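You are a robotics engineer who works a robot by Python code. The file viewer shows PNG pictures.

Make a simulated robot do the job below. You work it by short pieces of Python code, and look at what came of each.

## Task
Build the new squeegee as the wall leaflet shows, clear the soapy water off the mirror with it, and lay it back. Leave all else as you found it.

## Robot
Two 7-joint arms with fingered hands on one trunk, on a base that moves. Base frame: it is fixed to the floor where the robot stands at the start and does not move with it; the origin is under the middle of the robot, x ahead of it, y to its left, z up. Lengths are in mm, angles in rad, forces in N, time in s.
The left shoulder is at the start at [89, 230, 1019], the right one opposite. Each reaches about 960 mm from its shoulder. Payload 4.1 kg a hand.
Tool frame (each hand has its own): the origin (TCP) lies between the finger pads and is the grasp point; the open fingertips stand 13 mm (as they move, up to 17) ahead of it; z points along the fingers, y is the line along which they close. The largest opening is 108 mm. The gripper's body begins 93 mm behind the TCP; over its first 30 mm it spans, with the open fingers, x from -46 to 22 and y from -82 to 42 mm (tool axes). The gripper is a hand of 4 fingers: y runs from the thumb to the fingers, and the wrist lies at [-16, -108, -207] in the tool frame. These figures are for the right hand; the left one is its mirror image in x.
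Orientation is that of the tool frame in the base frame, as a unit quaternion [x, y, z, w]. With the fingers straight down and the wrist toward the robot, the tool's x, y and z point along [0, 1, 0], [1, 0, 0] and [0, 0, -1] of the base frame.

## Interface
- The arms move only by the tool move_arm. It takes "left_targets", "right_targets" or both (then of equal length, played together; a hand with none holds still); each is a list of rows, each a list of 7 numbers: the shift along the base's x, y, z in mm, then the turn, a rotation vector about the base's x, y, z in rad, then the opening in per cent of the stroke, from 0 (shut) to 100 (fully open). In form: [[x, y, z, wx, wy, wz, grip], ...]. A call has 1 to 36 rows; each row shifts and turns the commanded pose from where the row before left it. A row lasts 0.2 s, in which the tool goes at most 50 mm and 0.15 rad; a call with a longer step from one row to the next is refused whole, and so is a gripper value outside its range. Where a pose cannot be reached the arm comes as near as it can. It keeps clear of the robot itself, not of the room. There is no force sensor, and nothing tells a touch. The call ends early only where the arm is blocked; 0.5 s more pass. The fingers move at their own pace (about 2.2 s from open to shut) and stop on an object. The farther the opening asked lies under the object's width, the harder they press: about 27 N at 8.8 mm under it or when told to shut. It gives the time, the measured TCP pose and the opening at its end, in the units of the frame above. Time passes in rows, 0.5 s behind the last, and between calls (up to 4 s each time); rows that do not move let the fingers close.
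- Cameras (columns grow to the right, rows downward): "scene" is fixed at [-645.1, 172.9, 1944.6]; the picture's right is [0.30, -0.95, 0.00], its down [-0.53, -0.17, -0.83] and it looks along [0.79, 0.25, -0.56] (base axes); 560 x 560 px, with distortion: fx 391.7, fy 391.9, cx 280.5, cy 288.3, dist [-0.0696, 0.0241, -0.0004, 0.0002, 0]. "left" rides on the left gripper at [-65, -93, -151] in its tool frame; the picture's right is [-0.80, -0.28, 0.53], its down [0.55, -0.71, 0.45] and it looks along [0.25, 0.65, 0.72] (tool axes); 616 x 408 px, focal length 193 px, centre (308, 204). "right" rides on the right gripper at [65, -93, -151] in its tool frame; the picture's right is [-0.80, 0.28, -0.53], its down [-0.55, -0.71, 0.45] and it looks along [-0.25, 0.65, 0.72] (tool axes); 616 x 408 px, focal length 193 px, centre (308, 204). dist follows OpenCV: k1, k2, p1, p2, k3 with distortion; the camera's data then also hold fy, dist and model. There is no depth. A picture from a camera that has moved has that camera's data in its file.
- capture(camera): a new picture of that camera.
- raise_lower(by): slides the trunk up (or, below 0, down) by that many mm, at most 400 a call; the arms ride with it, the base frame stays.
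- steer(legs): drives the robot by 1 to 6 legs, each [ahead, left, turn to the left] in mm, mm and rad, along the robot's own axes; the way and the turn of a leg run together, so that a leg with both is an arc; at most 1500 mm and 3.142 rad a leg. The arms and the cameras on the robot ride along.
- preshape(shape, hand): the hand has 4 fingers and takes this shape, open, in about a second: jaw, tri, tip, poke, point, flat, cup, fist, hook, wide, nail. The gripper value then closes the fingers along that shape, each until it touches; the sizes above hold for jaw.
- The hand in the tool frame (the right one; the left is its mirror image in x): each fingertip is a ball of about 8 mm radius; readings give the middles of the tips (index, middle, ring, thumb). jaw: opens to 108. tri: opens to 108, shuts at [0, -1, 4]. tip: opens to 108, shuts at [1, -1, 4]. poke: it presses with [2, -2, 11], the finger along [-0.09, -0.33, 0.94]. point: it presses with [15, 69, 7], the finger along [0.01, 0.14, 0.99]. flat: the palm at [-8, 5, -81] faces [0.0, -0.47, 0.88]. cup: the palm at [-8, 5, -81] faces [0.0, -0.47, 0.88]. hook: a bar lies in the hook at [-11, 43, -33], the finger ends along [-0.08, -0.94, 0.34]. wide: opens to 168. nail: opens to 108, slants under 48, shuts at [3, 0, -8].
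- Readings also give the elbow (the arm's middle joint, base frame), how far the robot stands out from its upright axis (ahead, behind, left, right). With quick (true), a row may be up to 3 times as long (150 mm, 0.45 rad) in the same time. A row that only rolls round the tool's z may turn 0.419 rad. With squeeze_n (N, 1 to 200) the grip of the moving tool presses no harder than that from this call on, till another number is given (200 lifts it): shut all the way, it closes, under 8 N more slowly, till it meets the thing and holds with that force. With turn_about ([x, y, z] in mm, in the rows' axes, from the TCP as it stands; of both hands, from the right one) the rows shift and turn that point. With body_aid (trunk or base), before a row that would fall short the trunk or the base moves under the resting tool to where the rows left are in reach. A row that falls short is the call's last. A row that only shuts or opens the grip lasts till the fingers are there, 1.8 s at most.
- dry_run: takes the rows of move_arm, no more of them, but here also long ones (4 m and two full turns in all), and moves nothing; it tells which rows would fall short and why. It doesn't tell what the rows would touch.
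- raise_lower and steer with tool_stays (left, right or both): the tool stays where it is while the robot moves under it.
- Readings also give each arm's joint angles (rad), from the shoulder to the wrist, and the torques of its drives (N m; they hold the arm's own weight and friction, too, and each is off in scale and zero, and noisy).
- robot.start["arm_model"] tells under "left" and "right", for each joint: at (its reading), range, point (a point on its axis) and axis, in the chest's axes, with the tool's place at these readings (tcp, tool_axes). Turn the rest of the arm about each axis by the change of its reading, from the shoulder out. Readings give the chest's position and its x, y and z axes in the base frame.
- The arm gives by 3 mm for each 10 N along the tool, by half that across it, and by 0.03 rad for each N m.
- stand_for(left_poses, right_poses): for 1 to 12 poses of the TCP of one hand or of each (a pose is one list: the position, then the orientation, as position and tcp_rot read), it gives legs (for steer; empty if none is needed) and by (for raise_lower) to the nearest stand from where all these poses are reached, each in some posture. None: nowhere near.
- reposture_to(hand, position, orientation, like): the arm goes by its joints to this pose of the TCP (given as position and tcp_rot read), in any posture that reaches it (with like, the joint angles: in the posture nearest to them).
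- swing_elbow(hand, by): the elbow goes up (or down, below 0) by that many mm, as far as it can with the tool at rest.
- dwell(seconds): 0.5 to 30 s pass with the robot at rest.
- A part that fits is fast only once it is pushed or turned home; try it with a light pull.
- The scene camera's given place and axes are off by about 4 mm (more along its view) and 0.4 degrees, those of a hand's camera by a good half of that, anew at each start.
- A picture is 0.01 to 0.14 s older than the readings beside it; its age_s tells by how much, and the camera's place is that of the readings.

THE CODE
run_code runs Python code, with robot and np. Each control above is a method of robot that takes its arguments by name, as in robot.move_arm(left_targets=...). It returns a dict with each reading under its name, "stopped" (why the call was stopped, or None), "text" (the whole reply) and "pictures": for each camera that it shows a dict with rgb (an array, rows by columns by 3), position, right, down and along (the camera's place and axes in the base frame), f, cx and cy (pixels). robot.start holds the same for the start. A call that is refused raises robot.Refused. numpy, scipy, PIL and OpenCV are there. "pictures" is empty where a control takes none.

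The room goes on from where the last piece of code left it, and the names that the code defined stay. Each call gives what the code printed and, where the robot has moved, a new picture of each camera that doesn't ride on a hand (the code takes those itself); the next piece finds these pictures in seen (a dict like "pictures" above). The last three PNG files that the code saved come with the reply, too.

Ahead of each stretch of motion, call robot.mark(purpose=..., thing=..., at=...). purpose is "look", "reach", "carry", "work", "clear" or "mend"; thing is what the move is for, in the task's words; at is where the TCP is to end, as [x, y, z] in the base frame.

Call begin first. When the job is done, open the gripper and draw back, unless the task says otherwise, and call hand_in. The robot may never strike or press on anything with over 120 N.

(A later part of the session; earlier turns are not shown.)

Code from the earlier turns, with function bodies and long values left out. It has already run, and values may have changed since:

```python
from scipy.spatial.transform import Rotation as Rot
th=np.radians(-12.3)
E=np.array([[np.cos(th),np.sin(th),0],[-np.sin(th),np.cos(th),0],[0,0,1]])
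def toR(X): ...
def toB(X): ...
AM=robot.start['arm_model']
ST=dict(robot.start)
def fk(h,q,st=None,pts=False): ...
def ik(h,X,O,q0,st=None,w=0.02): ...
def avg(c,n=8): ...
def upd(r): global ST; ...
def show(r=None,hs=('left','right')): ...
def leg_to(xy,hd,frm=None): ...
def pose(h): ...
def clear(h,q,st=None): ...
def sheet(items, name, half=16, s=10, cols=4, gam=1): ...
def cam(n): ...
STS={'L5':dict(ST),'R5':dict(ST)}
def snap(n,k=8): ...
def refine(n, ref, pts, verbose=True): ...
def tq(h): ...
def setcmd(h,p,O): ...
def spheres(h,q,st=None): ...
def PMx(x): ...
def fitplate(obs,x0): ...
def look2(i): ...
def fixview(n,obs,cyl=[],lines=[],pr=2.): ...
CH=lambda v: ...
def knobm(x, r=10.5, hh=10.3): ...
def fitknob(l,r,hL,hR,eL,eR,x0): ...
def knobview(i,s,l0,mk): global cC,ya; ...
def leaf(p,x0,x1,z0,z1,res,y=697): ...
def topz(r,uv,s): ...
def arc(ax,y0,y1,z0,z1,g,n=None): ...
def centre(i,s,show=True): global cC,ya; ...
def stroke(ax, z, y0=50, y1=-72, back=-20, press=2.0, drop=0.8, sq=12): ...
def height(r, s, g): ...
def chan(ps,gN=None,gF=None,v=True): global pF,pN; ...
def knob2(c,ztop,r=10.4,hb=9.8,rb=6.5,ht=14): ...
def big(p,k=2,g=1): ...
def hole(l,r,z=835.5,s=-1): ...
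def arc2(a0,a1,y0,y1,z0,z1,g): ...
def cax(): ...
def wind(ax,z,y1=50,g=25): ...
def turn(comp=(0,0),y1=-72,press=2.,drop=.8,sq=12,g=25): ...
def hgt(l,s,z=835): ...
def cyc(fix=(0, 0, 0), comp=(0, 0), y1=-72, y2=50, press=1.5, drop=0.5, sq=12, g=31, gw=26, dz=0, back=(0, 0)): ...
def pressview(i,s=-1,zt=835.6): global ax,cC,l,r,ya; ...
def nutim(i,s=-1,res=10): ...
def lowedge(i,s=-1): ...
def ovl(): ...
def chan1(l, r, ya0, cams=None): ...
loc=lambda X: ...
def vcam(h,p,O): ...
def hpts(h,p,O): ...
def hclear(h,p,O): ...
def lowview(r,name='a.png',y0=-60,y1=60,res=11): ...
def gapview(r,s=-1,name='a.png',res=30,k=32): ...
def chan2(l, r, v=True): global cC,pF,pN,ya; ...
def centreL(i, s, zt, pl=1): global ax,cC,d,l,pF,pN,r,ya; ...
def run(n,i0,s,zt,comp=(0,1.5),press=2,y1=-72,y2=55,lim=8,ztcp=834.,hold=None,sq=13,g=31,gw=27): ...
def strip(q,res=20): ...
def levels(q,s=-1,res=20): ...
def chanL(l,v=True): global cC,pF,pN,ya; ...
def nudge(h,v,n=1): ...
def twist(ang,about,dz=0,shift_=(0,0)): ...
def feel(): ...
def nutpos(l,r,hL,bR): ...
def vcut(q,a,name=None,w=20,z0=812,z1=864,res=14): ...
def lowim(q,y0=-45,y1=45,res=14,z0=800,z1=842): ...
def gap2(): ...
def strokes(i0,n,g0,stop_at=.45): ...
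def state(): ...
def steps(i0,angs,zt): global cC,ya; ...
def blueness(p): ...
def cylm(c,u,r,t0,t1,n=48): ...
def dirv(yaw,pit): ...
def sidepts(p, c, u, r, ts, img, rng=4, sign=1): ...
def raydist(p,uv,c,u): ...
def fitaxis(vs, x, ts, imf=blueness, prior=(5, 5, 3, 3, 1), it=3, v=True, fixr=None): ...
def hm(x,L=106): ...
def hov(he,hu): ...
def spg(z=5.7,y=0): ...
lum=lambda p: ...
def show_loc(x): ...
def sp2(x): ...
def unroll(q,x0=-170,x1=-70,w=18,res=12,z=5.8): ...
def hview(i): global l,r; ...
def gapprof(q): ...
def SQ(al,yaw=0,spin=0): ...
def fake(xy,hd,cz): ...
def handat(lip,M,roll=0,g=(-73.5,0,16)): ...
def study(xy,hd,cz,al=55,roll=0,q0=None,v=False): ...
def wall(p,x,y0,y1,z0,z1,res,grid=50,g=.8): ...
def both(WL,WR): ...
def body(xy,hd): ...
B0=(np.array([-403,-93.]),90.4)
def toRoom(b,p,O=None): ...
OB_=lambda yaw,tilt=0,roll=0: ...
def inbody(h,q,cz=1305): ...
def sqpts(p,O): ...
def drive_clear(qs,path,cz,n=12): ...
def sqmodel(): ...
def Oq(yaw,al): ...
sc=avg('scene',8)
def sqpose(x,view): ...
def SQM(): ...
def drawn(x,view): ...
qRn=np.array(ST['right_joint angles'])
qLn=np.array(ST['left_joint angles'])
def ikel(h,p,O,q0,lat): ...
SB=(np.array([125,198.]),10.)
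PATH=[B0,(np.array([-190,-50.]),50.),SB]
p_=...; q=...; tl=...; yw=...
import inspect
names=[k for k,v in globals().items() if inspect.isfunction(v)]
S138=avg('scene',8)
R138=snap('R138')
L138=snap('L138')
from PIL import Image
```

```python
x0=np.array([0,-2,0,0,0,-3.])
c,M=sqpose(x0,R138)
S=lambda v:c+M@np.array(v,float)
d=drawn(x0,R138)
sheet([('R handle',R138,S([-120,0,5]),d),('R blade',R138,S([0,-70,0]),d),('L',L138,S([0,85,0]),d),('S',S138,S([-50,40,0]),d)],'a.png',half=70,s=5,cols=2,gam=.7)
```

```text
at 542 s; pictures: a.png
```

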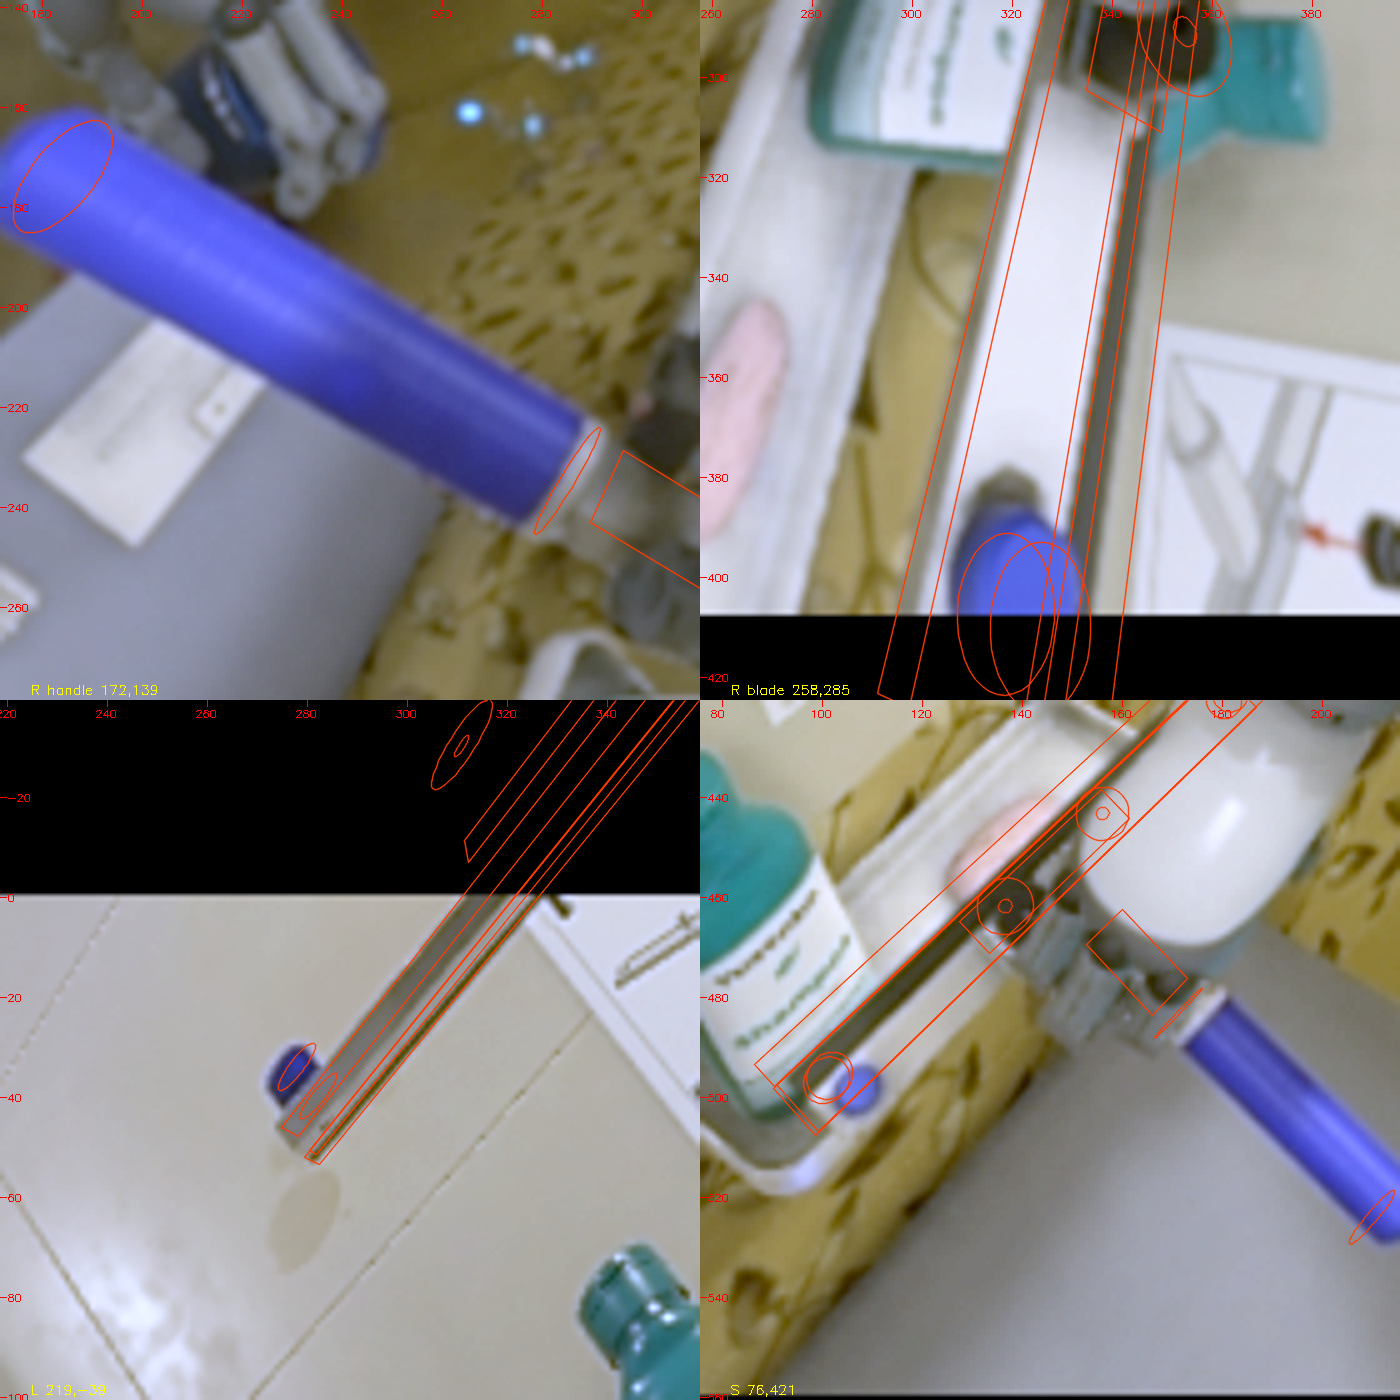

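```python
pL2,OL2=toRoom(B0,(480,190,1040),OB_(5,68))
qL2,e=ik('left',toB(pL2),E.T@OL2,np.array([-0.42,0.13,-0.27,2.12,-2.01,-0.3,2.0]),w=.002);print(qL2.round(2).tolist(),e,inbody('left',qL2),np.array(AM['left']['range']).round(2).tolist())
q0=np.array(ST['left_joint angles']);qR=np.array(ST['right_joint angles'])
for t in np.linspace(0,1,6):
    q=q0+(qL2-q0)*t;SL=spheres('left',q);X,O=fk('right',qR);SR=[(c,r) for c,r,n in spheres('right',qR)]+sqpts(toR(X),E@O)
    print(toR(fk('left',q)[0]).round(),clear('left',q),round(min(np.linalg.norm(a-b)-ra-rb for a,ra,n in SL for b,rb in SR)))
drive_clear({'left':qL2,'right':qR},PATH,1428)
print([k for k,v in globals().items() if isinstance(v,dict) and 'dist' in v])
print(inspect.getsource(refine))
```

```text
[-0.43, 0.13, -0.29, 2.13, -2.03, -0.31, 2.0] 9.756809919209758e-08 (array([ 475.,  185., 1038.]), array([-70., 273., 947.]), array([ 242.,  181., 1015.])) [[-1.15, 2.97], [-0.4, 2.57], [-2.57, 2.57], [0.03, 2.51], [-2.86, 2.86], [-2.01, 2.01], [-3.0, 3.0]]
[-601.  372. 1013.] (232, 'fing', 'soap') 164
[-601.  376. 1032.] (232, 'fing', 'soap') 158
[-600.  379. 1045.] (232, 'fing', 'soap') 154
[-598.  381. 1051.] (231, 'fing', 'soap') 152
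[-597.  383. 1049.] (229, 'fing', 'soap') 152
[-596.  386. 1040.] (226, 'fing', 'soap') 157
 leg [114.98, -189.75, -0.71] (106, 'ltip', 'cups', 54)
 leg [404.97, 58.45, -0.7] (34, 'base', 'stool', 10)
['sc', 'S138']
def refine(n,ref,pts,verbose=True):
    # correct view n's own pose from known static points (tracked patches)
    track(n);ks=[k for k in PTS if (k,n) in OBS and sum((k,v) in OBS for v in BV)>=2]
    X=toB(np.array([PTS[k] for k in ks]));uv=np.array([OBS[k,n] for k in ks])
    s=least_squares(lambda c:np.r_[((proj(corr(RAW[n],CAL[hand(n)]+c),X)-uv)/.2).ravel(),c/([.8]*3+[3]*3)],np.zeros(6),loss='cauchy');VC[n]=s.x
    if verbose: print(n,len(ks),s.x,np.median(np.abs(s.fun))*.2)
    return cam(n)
at 542 s; pictures: none, as the robot has not moved
```

```python
robot.mark(purpose='carry',thing='squeegee (to the mirror)',at=[float(v) for v in toB([640,300,1370])])
r=upd(robot.reposture_to(hand='left',position=[float(v) for v in toB(pL2)],orientation=[float(v) for v in Rot.from_matrix(E.T@OL2).as_quat()],like=[float(v) for v in qL2]))
show()
r=upd(robot.raise_lower(by=120));show();print([l for l in r['text'].split('\n') if 'trunk' in l])
qs={'left':np.array(ST['left_joint angles']),'right':np.array(ST['right_joint angles'])}
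drive_clear(qs,PATH,ST['chest position'][2])
L139=snap('L139');R139=snap('R139')
Image.fromarray(big(L139,2)).save('l.png')
```

```text
left R [-595.8  384.5 1040.9] B [-500.2, 502.6, 1040.9] q [0.049, 0.828, 0.558, 0.031] gap 39.9 
  joints [-0.417, 0.171, -0.335, 2.133, -1.95, -0.37, 1.922] elbowR [-696.6 -156.8  952.3]
right R [-425.8  425.8 1250.5] B [-325.3, 506.7, 1250.5] q [-0.622, 0.75, 0.167, 0.152] gap 9.5 
  joints [1.304, 0.848, -0.834, 2.374, 1.26, -1.201, 0.066] elbowR [  15.7  333.6 1311.3]
baseR [-403.4  -92.6    0. ] 90.4 chest z 1308.4 out [552.0, 289.0, 350.0, 503.0] t 543.4
left R [-595.5  386.4 1158.5] B [-499.5, 504.4, 1158.5] q [0.049, 0.828, 0.558, 0.031] gap 39.9 
  joints [-0.421, 0.159, -0.325, 2.138, -1.958, -0.354, 1.925] elbowR [-692.8 -159.2 1065.7]
right R [-425.4  425.6 1370.5] B [-325.0, 506.5, 1370.5] q [-0.622, 0.75, 0.167, 0.152] gap 9.6 
  joints [1.309, 0.853, -0.838, 2.374, 1.264, -1.196, 0.068] elbowR [  16.4  334.5 1430.1]
baseR [-403.4  -92.7    0. ] 90.4 chest z 1426.5 out [552.0, 289.0, 344.0, 504.0] t 545.4
['trunk travel left (down, up): [-934.0, 6.0]']
 leg [114.98, -189.75, -0.71] (109, 'ltip', 'cups', 54)
 leg [404.97, 58.45, -0.7] (34, 'base', 'stool', 10)
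at 545 s; pictures: scene, l.png
```

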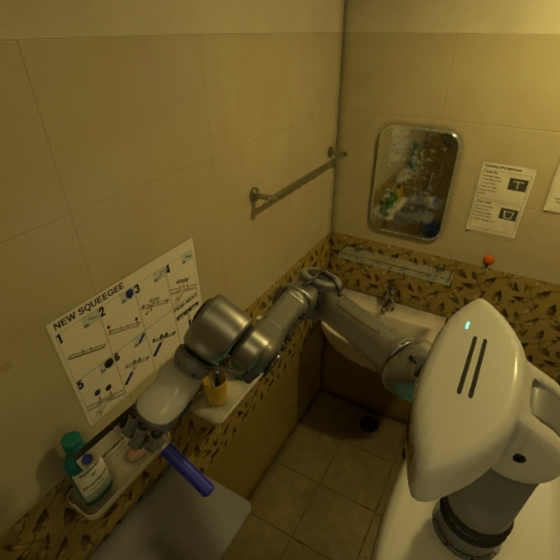

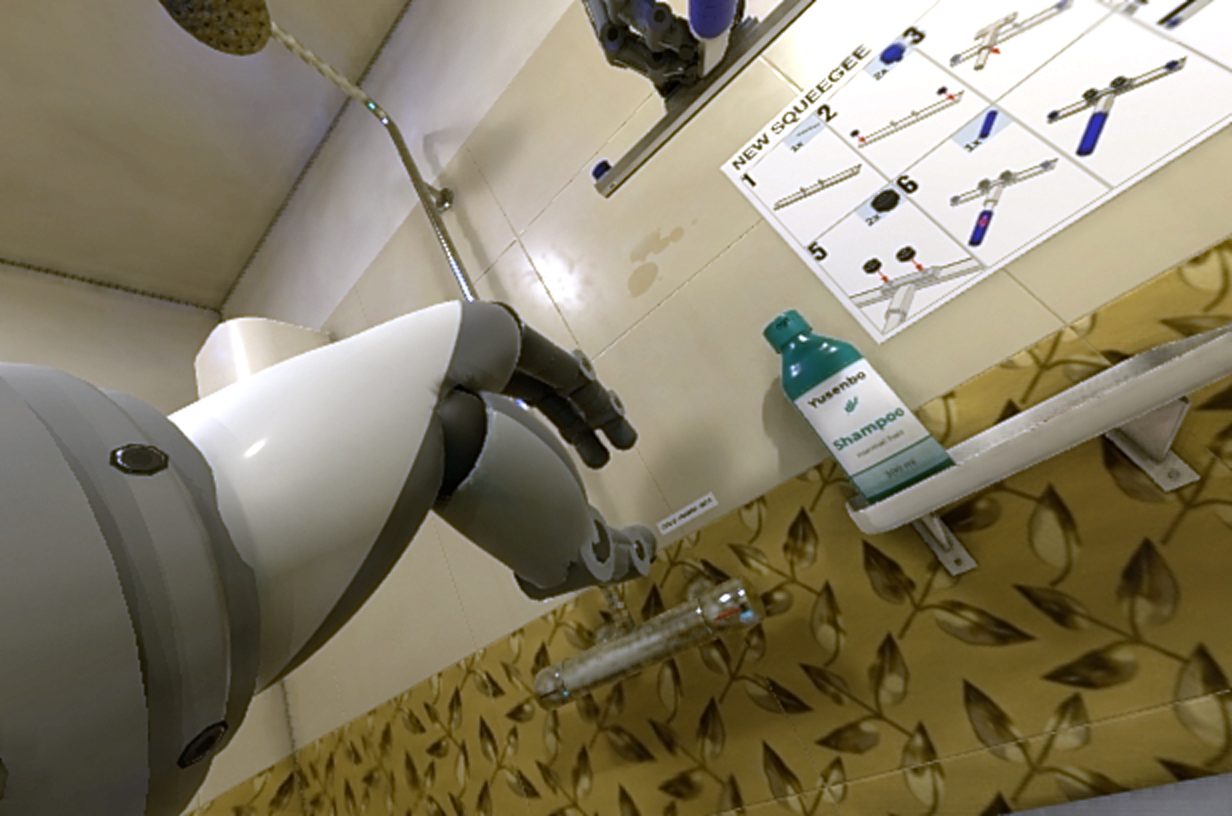

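```python
S139=avg('scene',8)
r=upd(robot.steer(legs=[leg_to(*PATH[1])]));show()
L140=snap('L140');R140=snap('R140')
b=ST['robot x, y, heading'];drive_clear(qs,[(toR([b[0],b[1],0])[:2],np.degrees(b[2]-th)),SB],1427)
if not r.get('stopped'):
    r=upd(robot.steer(legs=[leg_to(*SB)]));show()
for h in('left','right'): setcmd(h,*pose(h))
L141=snap('L141');R141=snap('R141')
Image.fromarray(np.vstack([big(L140,2),big(R140,2)])).save('a.png')
Image.fromarray(np.vstack([big(L141,2),big(R141,2)])).save('b.png')
```

```text
left R [ -30.1  436.  1159.3] B [63.5, 432.4, 1159.3] q [0.33, 0.761, 0.514, 0.221] gap 39.9 
  joints [-0.422, 0.157, -0.325, 2.138, -1.958, -0.353, 1.923] elbowR [-454.4   82.6 1067.3]
right R [ 125.2  357.6 1371.7] B [198.5, 322.7, 1371.7] q [-0.326, 0.918, 0.106, 0.2] gap 9.6 
  joints [1.311, 0.853, -0.838, 2.374, 1.265, -1.196, 0.068] elbowR [ 405.7    2.9 1429.6]
baseR [-192.2  -48.3    0. ] 50.3 chest z 1426.4 out [552.0, 289.0, 343.0, 504.0] t 548.3
 leg [406.31, 54.78, -0.7] (34, 'base', 'stool', 10)
left R [ 569.9  458.3 1160.7] B [654.5, 326.4, 1160.7] q [0.574, 0.599, 0.405, 0.385] gap 39.9 
  joints [-0.422, 0.157, -0.325, 2.138, -1.958, -0.353, 1.923] elbowR [  16.4  465.  1071.3]
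right R [ 635.9  298.8 1372.4] B [685.0, 156.5, 1372.4] q [0.012, 0.974, 0.029, 0.224] gap 10.1 
  joints [1.311, 0.853, -0.838, 2.374, 1.265, -1.196, 0.068] elbowR [ 616.7 -155.1 1432.2]
baseR [131.2 200.1   0. ] 9.6 chest z 1425.2 out [552.0, 289.0, 343.0, 504.0] t 551.8
at 552 s; pictures: scene, a.png, b.png
```

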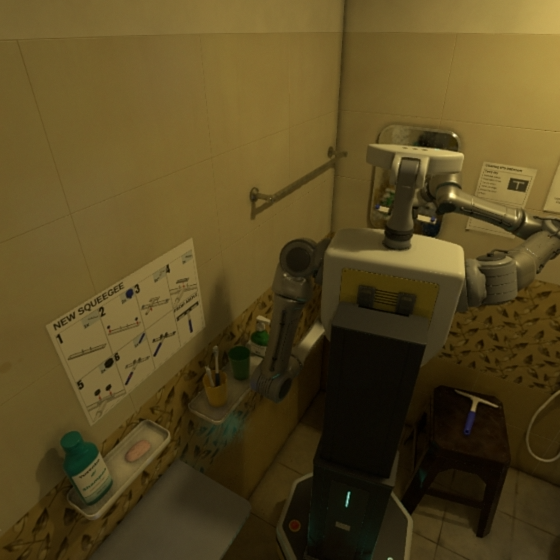

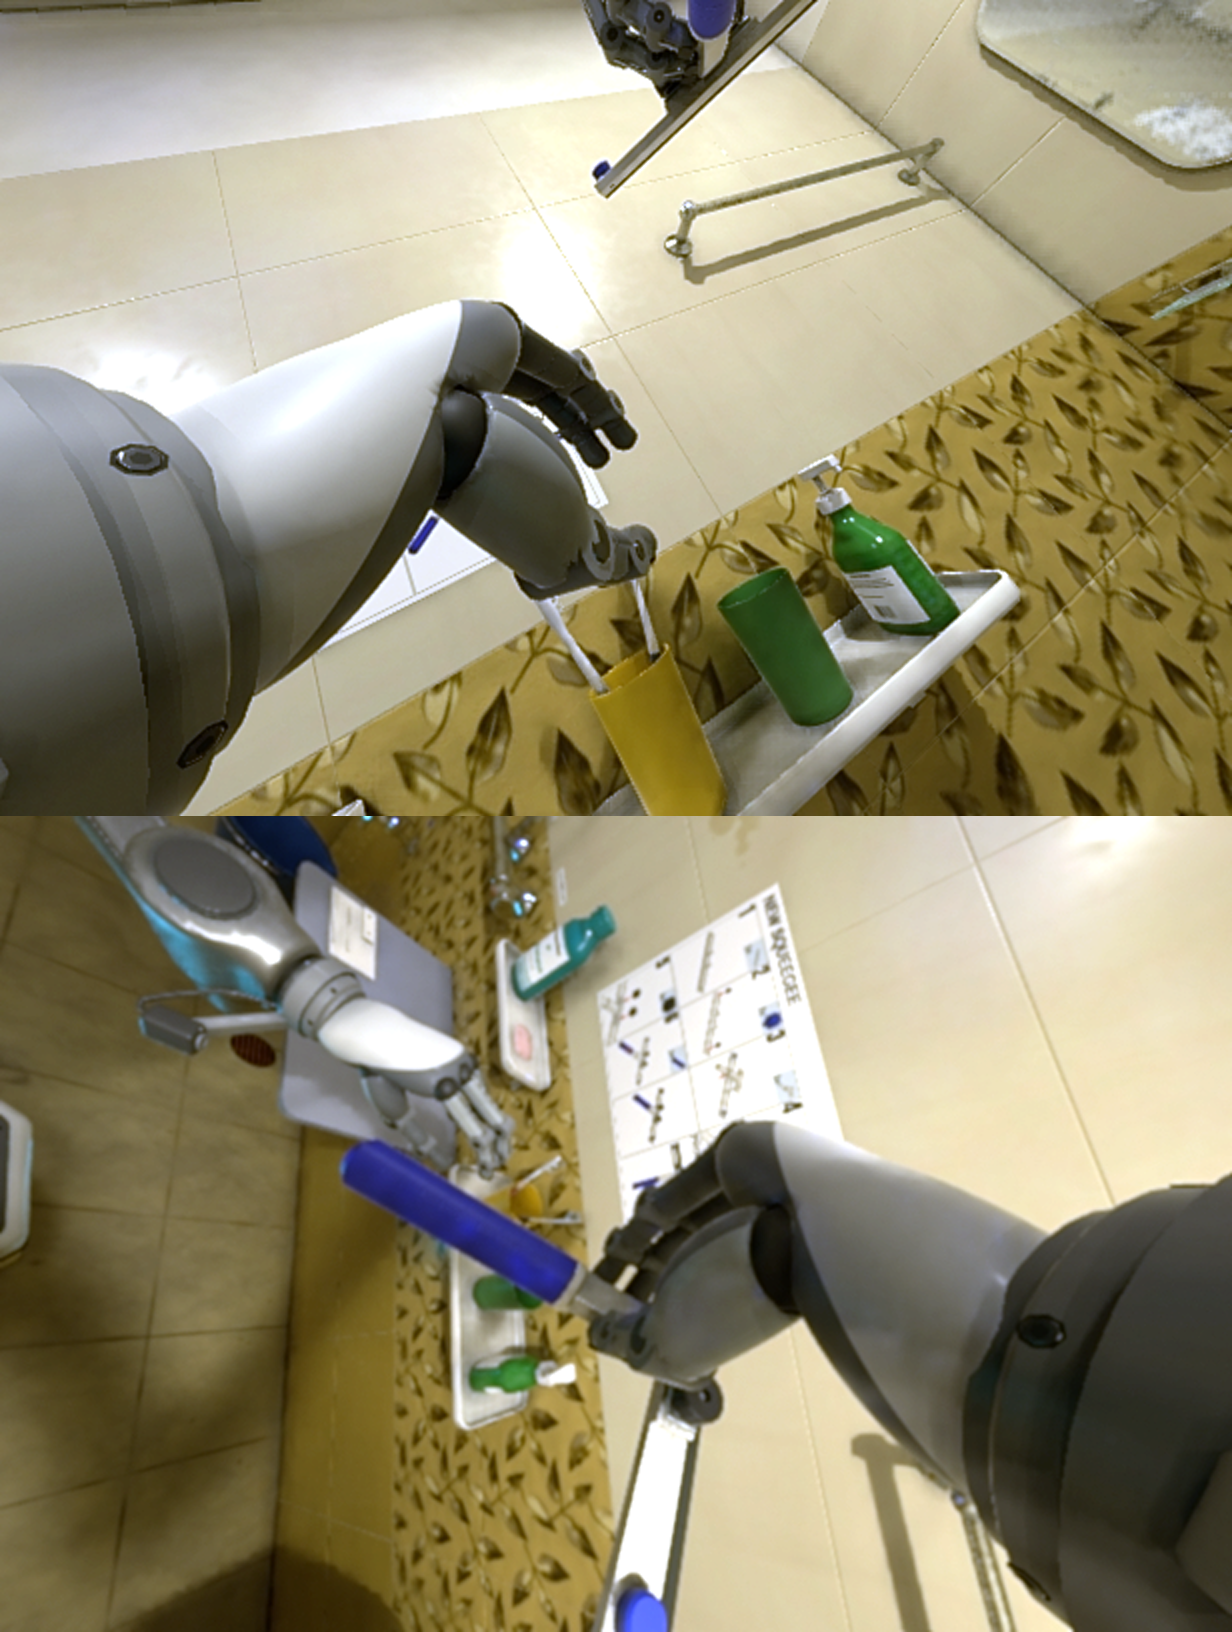

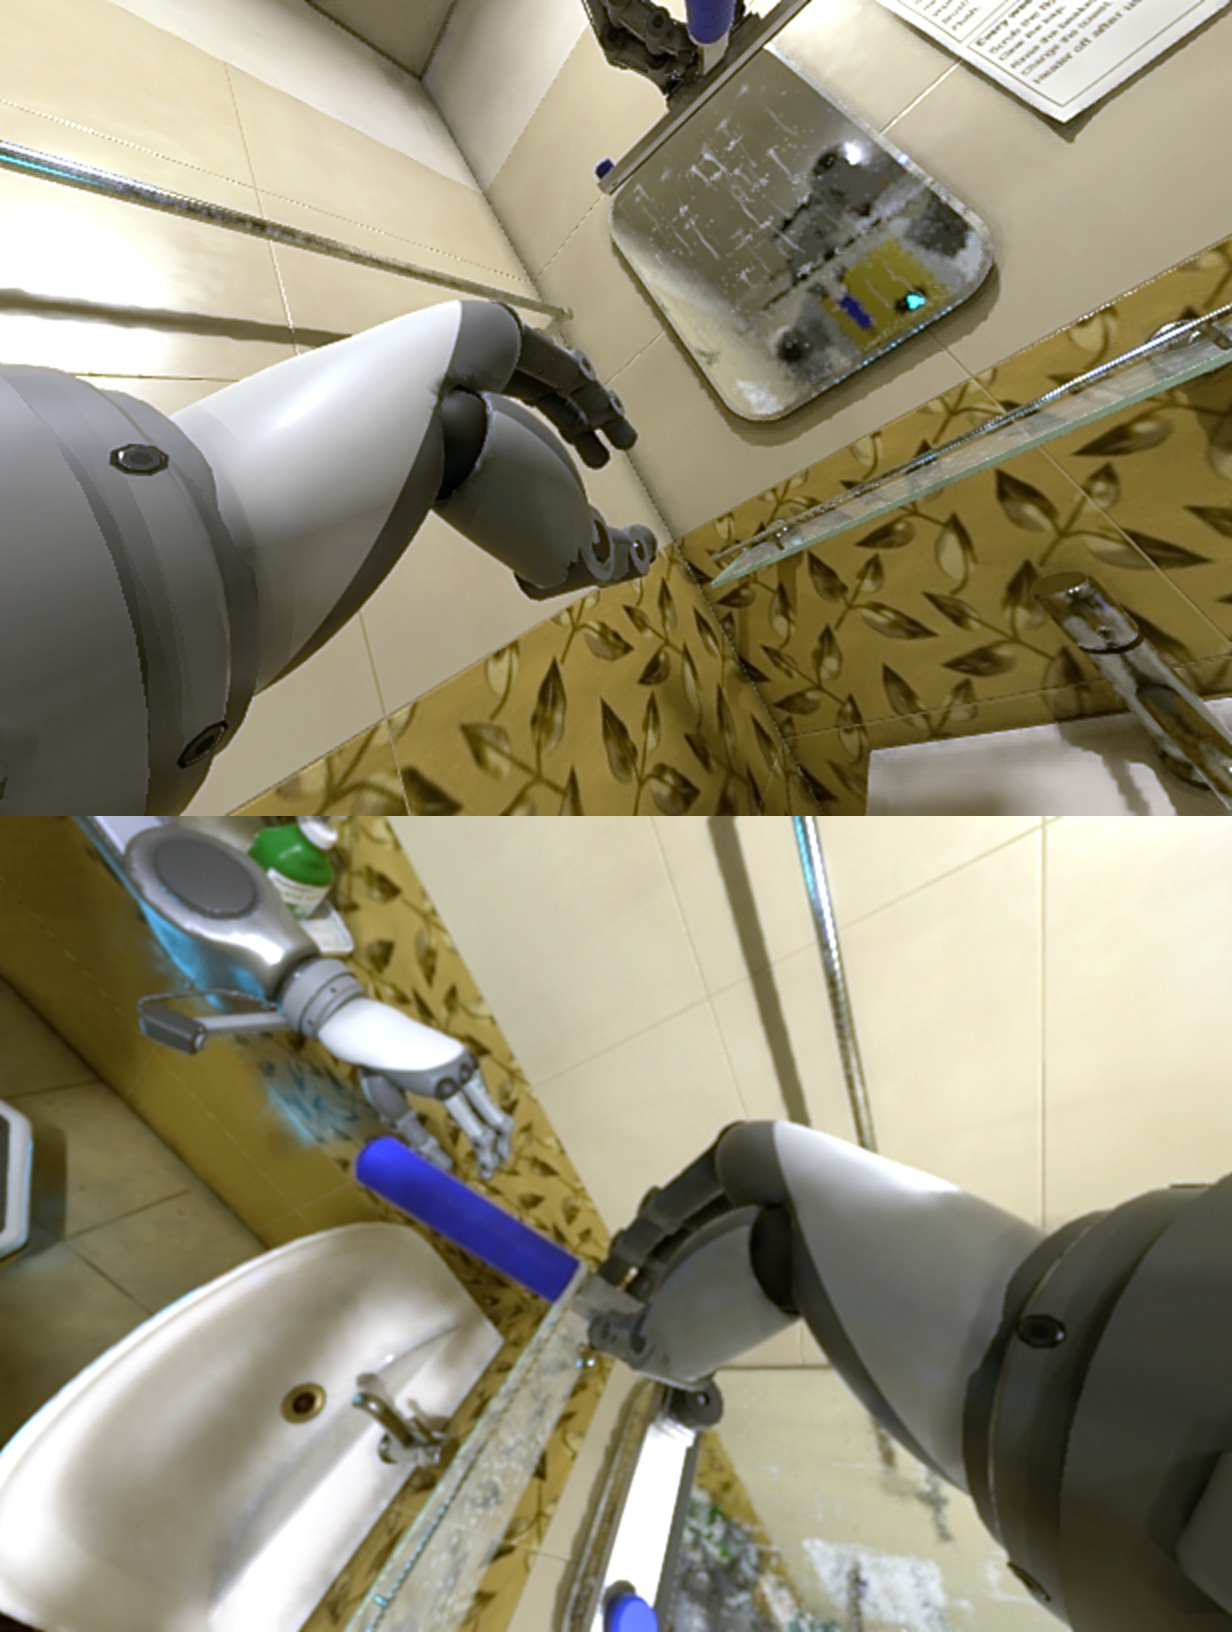

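```python
for n in ['R136','R137','R138','R139','R140','R141']:
    if n in STS: print(n,STS[n]['clock'],STS[n]['right_finger_gap'],STS[n]['right_fingertips'])
print(ST['right_fingertips'])
it=[]
for n in ['R138','R140','R141']:
    v=cam(n);it.append((n,v,(300,250),[]))
for n in ['L139','L140','L141']:
    v=cam(n);it.append((n,v,(340,35),[]))
sheet(it,'a.png',half=45,s=6,cols=3,gam=.6)
it=[]
for n in ['R138','R140','R141']:
    v=cam(n);it.append((n,v,(240,200),drawn(x0,v)))
for n in ['R138','R140','R141']:
    v=cam(n);it.append((n,v,(330,340),drawn(x0,v)))
sheet(it,'b.png',half=75,s=4,cols=3,gam=.6)
```

```text
R136 541.2 9.7 [[9.1, 11.7, 3.6], [-9.4, 11.8, 4.2], [-27.5, 10.8, 1.8], [-0.4, -15.7, 2.9]]
R137 542.0 9.6 [[9.1, 11.7, 3.6], [-9.4, 11.8, 4.2], [-27.5, 10.8, 1.8], [-0.4, -15.7, 2.9]]
R138 542.0 9.6 [[9.1, 11.7, 3.6], [-9.4, 11.8, 4.2], [-27.5, 10.8, 1.8], [-0.4, -15.7, 2.9]]
R139 545.4 9.6 [[9.1, 11.7, 3.6], [-9.4, 11.8, 4.2], [-27.2, 10.6, -0.3], [-0.4, -15.7, 2.9]]
R140 548.3 9.6 [[9.1, 11.7, 3.6], [-9.4, 11.8, 4.2], [-27.2, 10.6, -0.3], [-0.4, -15.7, 2.9]]
R141 551.8 10.1 [[7.8, 12.2, 4.4], [-10.3, 10.8, 3.9], [-27.6, 10.3, 0.5], [-0.4, -15.7, 2.9]]
[[7.8, 12.2, 4.4], [-10.3, 10.8, 3.9], [-27.6, 10.3, 0.5], [-0.4, -15.7, 2.9]]
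at 552 s; pictures: a.png, b.png
```

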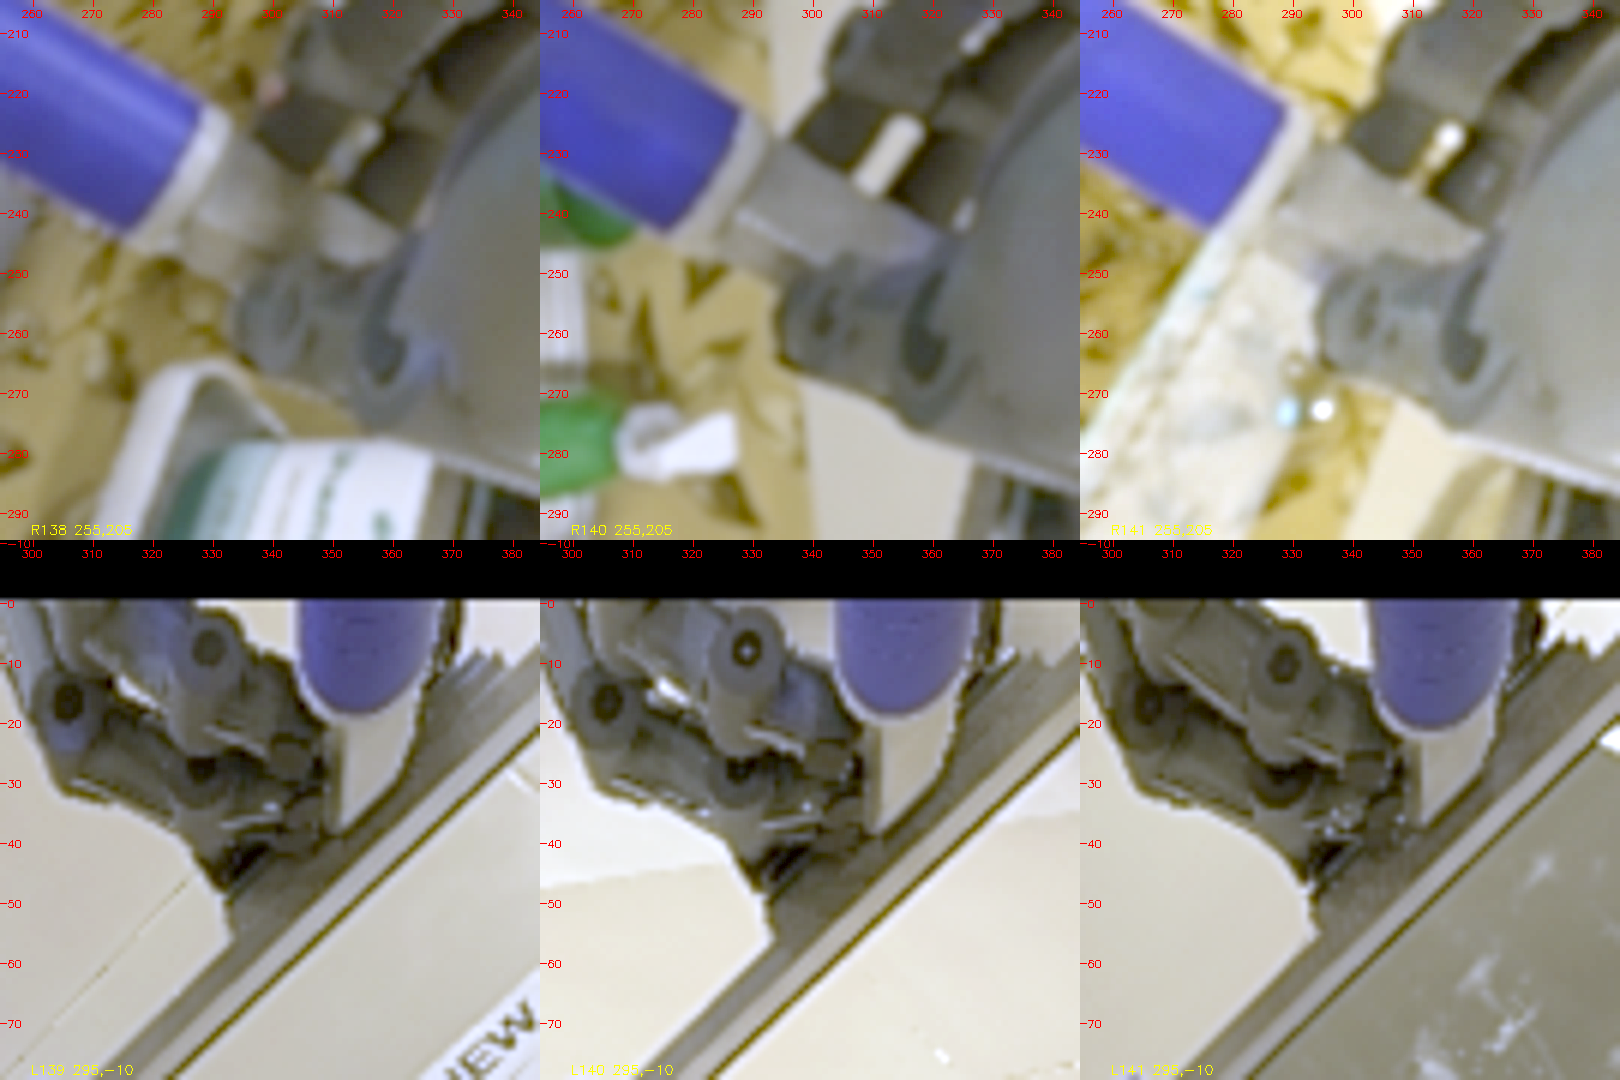

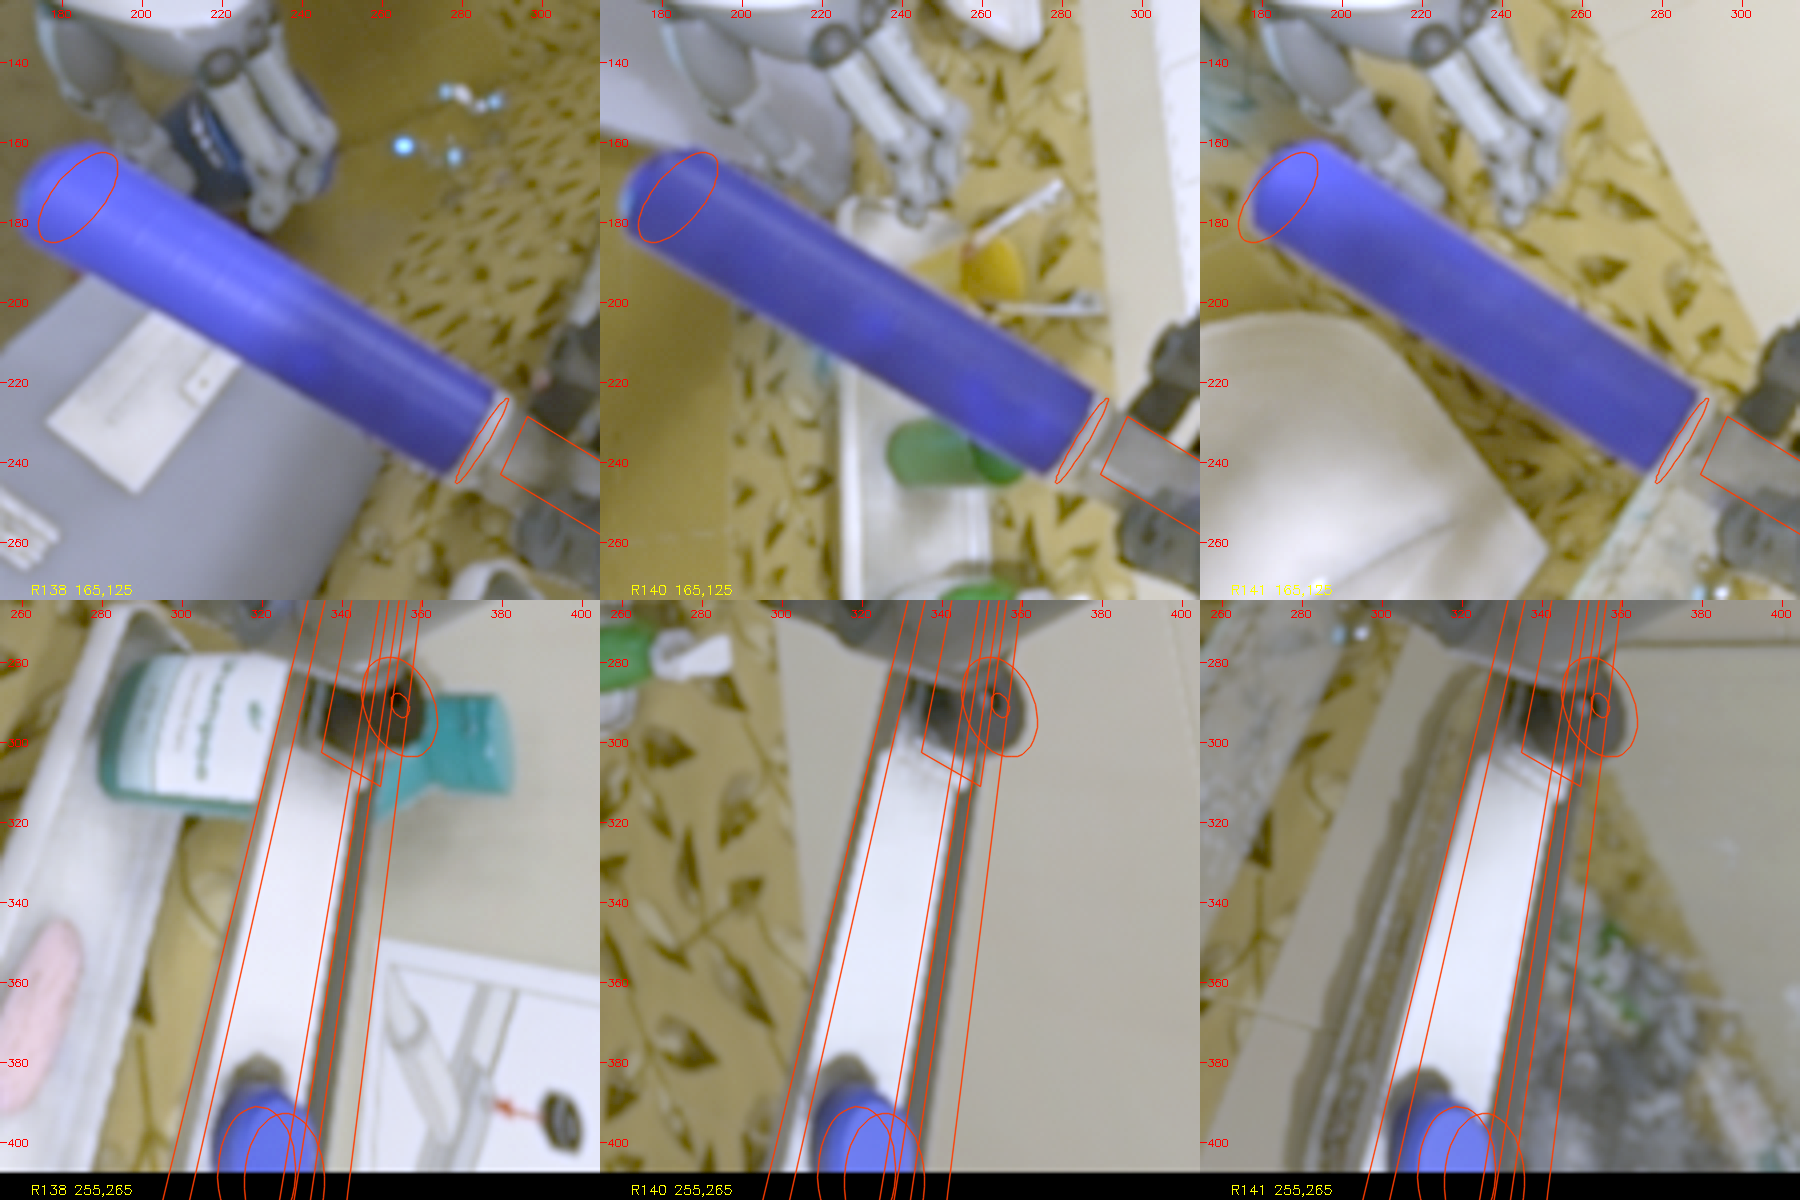

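```python
print({k:v for k,v in sc.items() if k!='rgb'});print({k:v for k,v in S138.items() if k!='rgb'})
print(toR(L141['position']),toR(R141['position']),toR(L140['position']))
ims=[wall(v,935,120,580,1130,1700,1.3) for v in(S139,L141,R141)]
Image.fromarray(np.hstack(ims)).save('a.png')
Image.fromarray(big(L141,5,.7)[0:1150,1450:2600]).save('b.png')
```

```text
{'position': array([-645.1,  172.9, 1944.6]), 'right': array([ 0.3, -1. ,  0. ]), 'down': array([-0.5, -0.2, -0.8]), 'along': array([ 0.8,  0.2, -0.6]), 'f': 391.7, 'cx': 280.5, 'cy': 288.3, 'fy': 391.9, 'dist': array([-0.1,  0. , -0. ,  0. ,  0. ]), 'model': 'radial', 'age_s': 0.05}
{'position': array([-645.1,  172.9, 1944.6]), 'right': array([ 0.3, -1. ,  0. ]), 'down': array([-0.5, -0.2, -0.8]), 'along': array([ 0.8,  0.2, -0.6]), 'f': 391.7, 'cx': 280.5, 'cy': 288.3, 'fy': 391.9, 'dist': array([-0.1,  0. , -0. ,  0. ,  0. ]), 'model': 'radial', 'age_s': 0.05}
[ 417.8  352.3 1131.7] [ 532.3  175.  1473.1] [ -76.1  257.1 1131.8]
at 552 s; pictures: a.png, b.png
```

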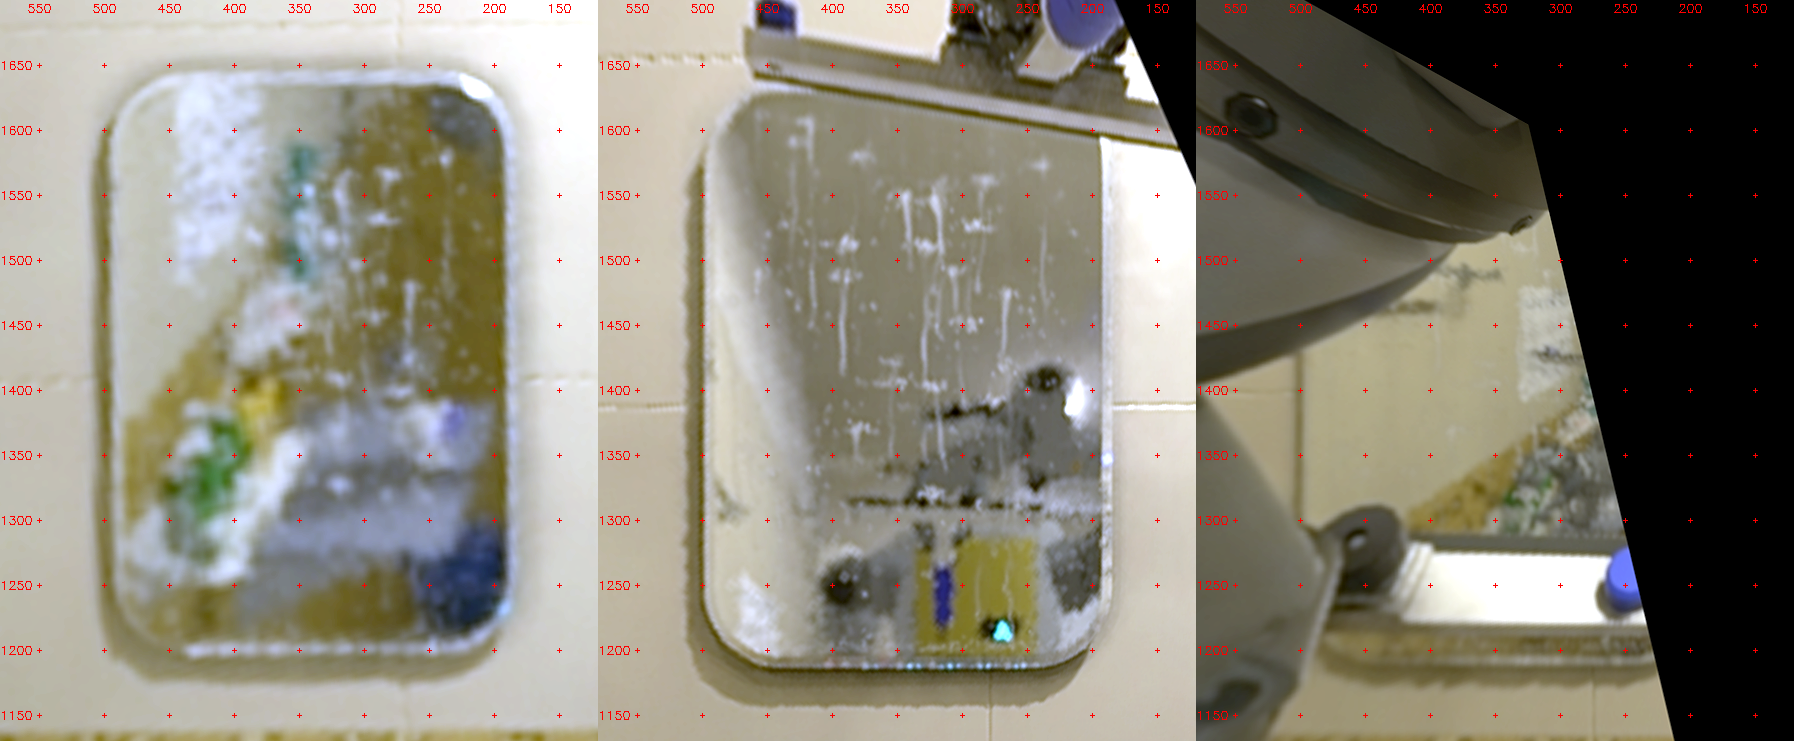

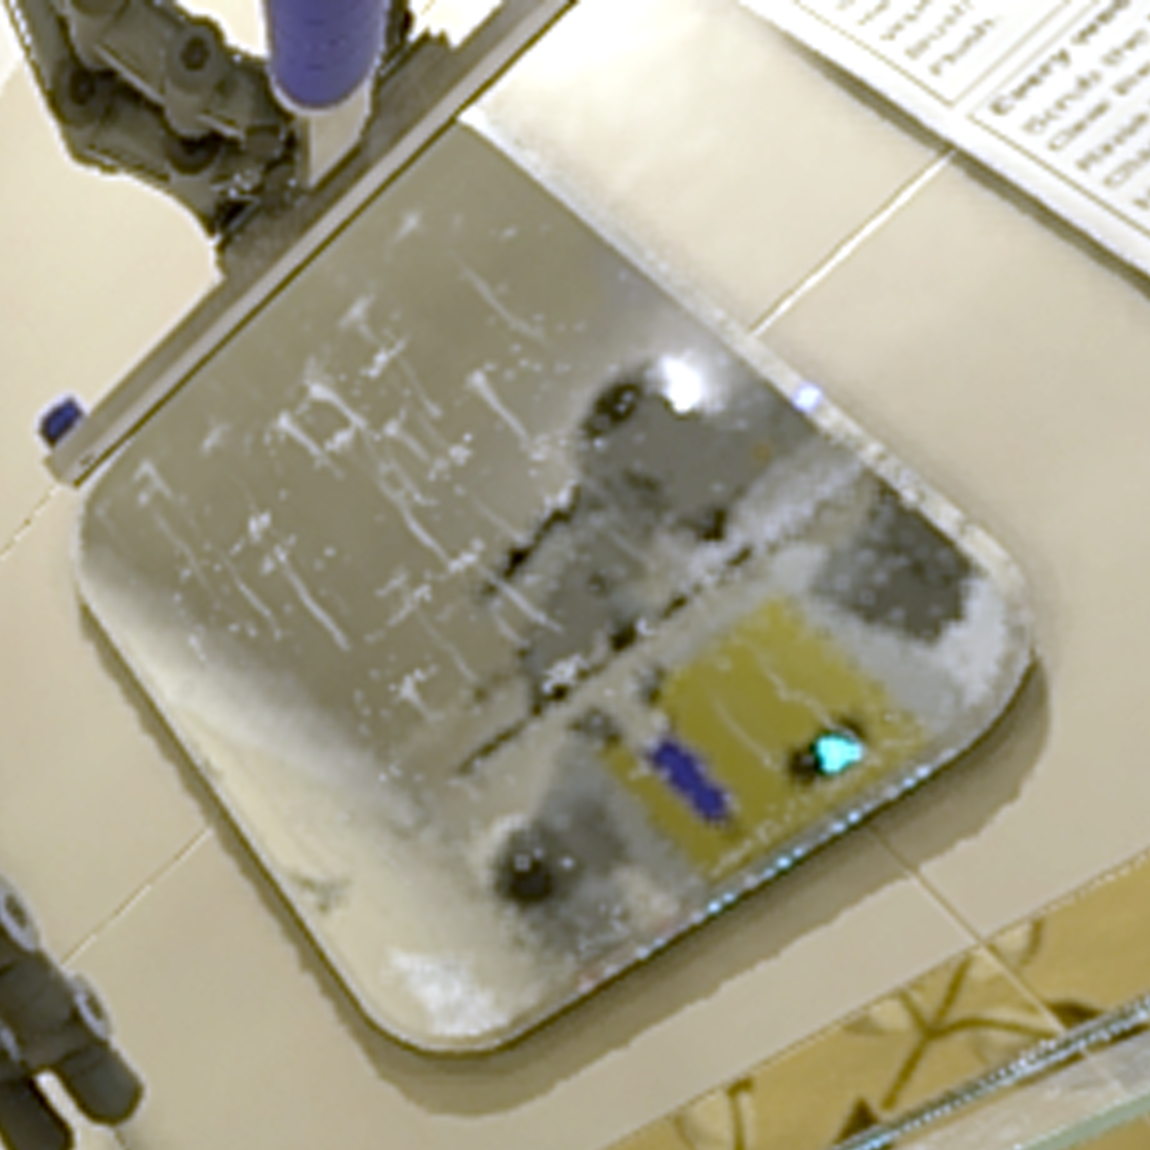

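```python
x1=np.array([-2,-2,0,0,-2,-3.])
def two(v,x,items,half=28,s=14,name='a.png',cols=3,ov=True):
    c,M=sqpose(x,v[0]);d=drawn(x,v[0]) if ov else []
    sheet([(lab,v[k],c+M@np.array(p,float),d) for lab,k,p in items],name,half=half,s=s,cols=cols,gam=.7)
IT=[('R nut',0,[0,-35,8]),('R plug',0,[0,-85,0]),('R collar',0,[-70,0,5]),('L end',1,[0,95,0]),('L mid',1,[-10,10,0]),('L collar',1,[-70,0,5])]
two((R141,L141),x1,IT,half=26,s=11,ov=False,name='a.png')
two((R141,L141),x1,IT,half=26,s=11,name='b.png')
```

```text
at 552 s; pictures: a.png, b.png
```

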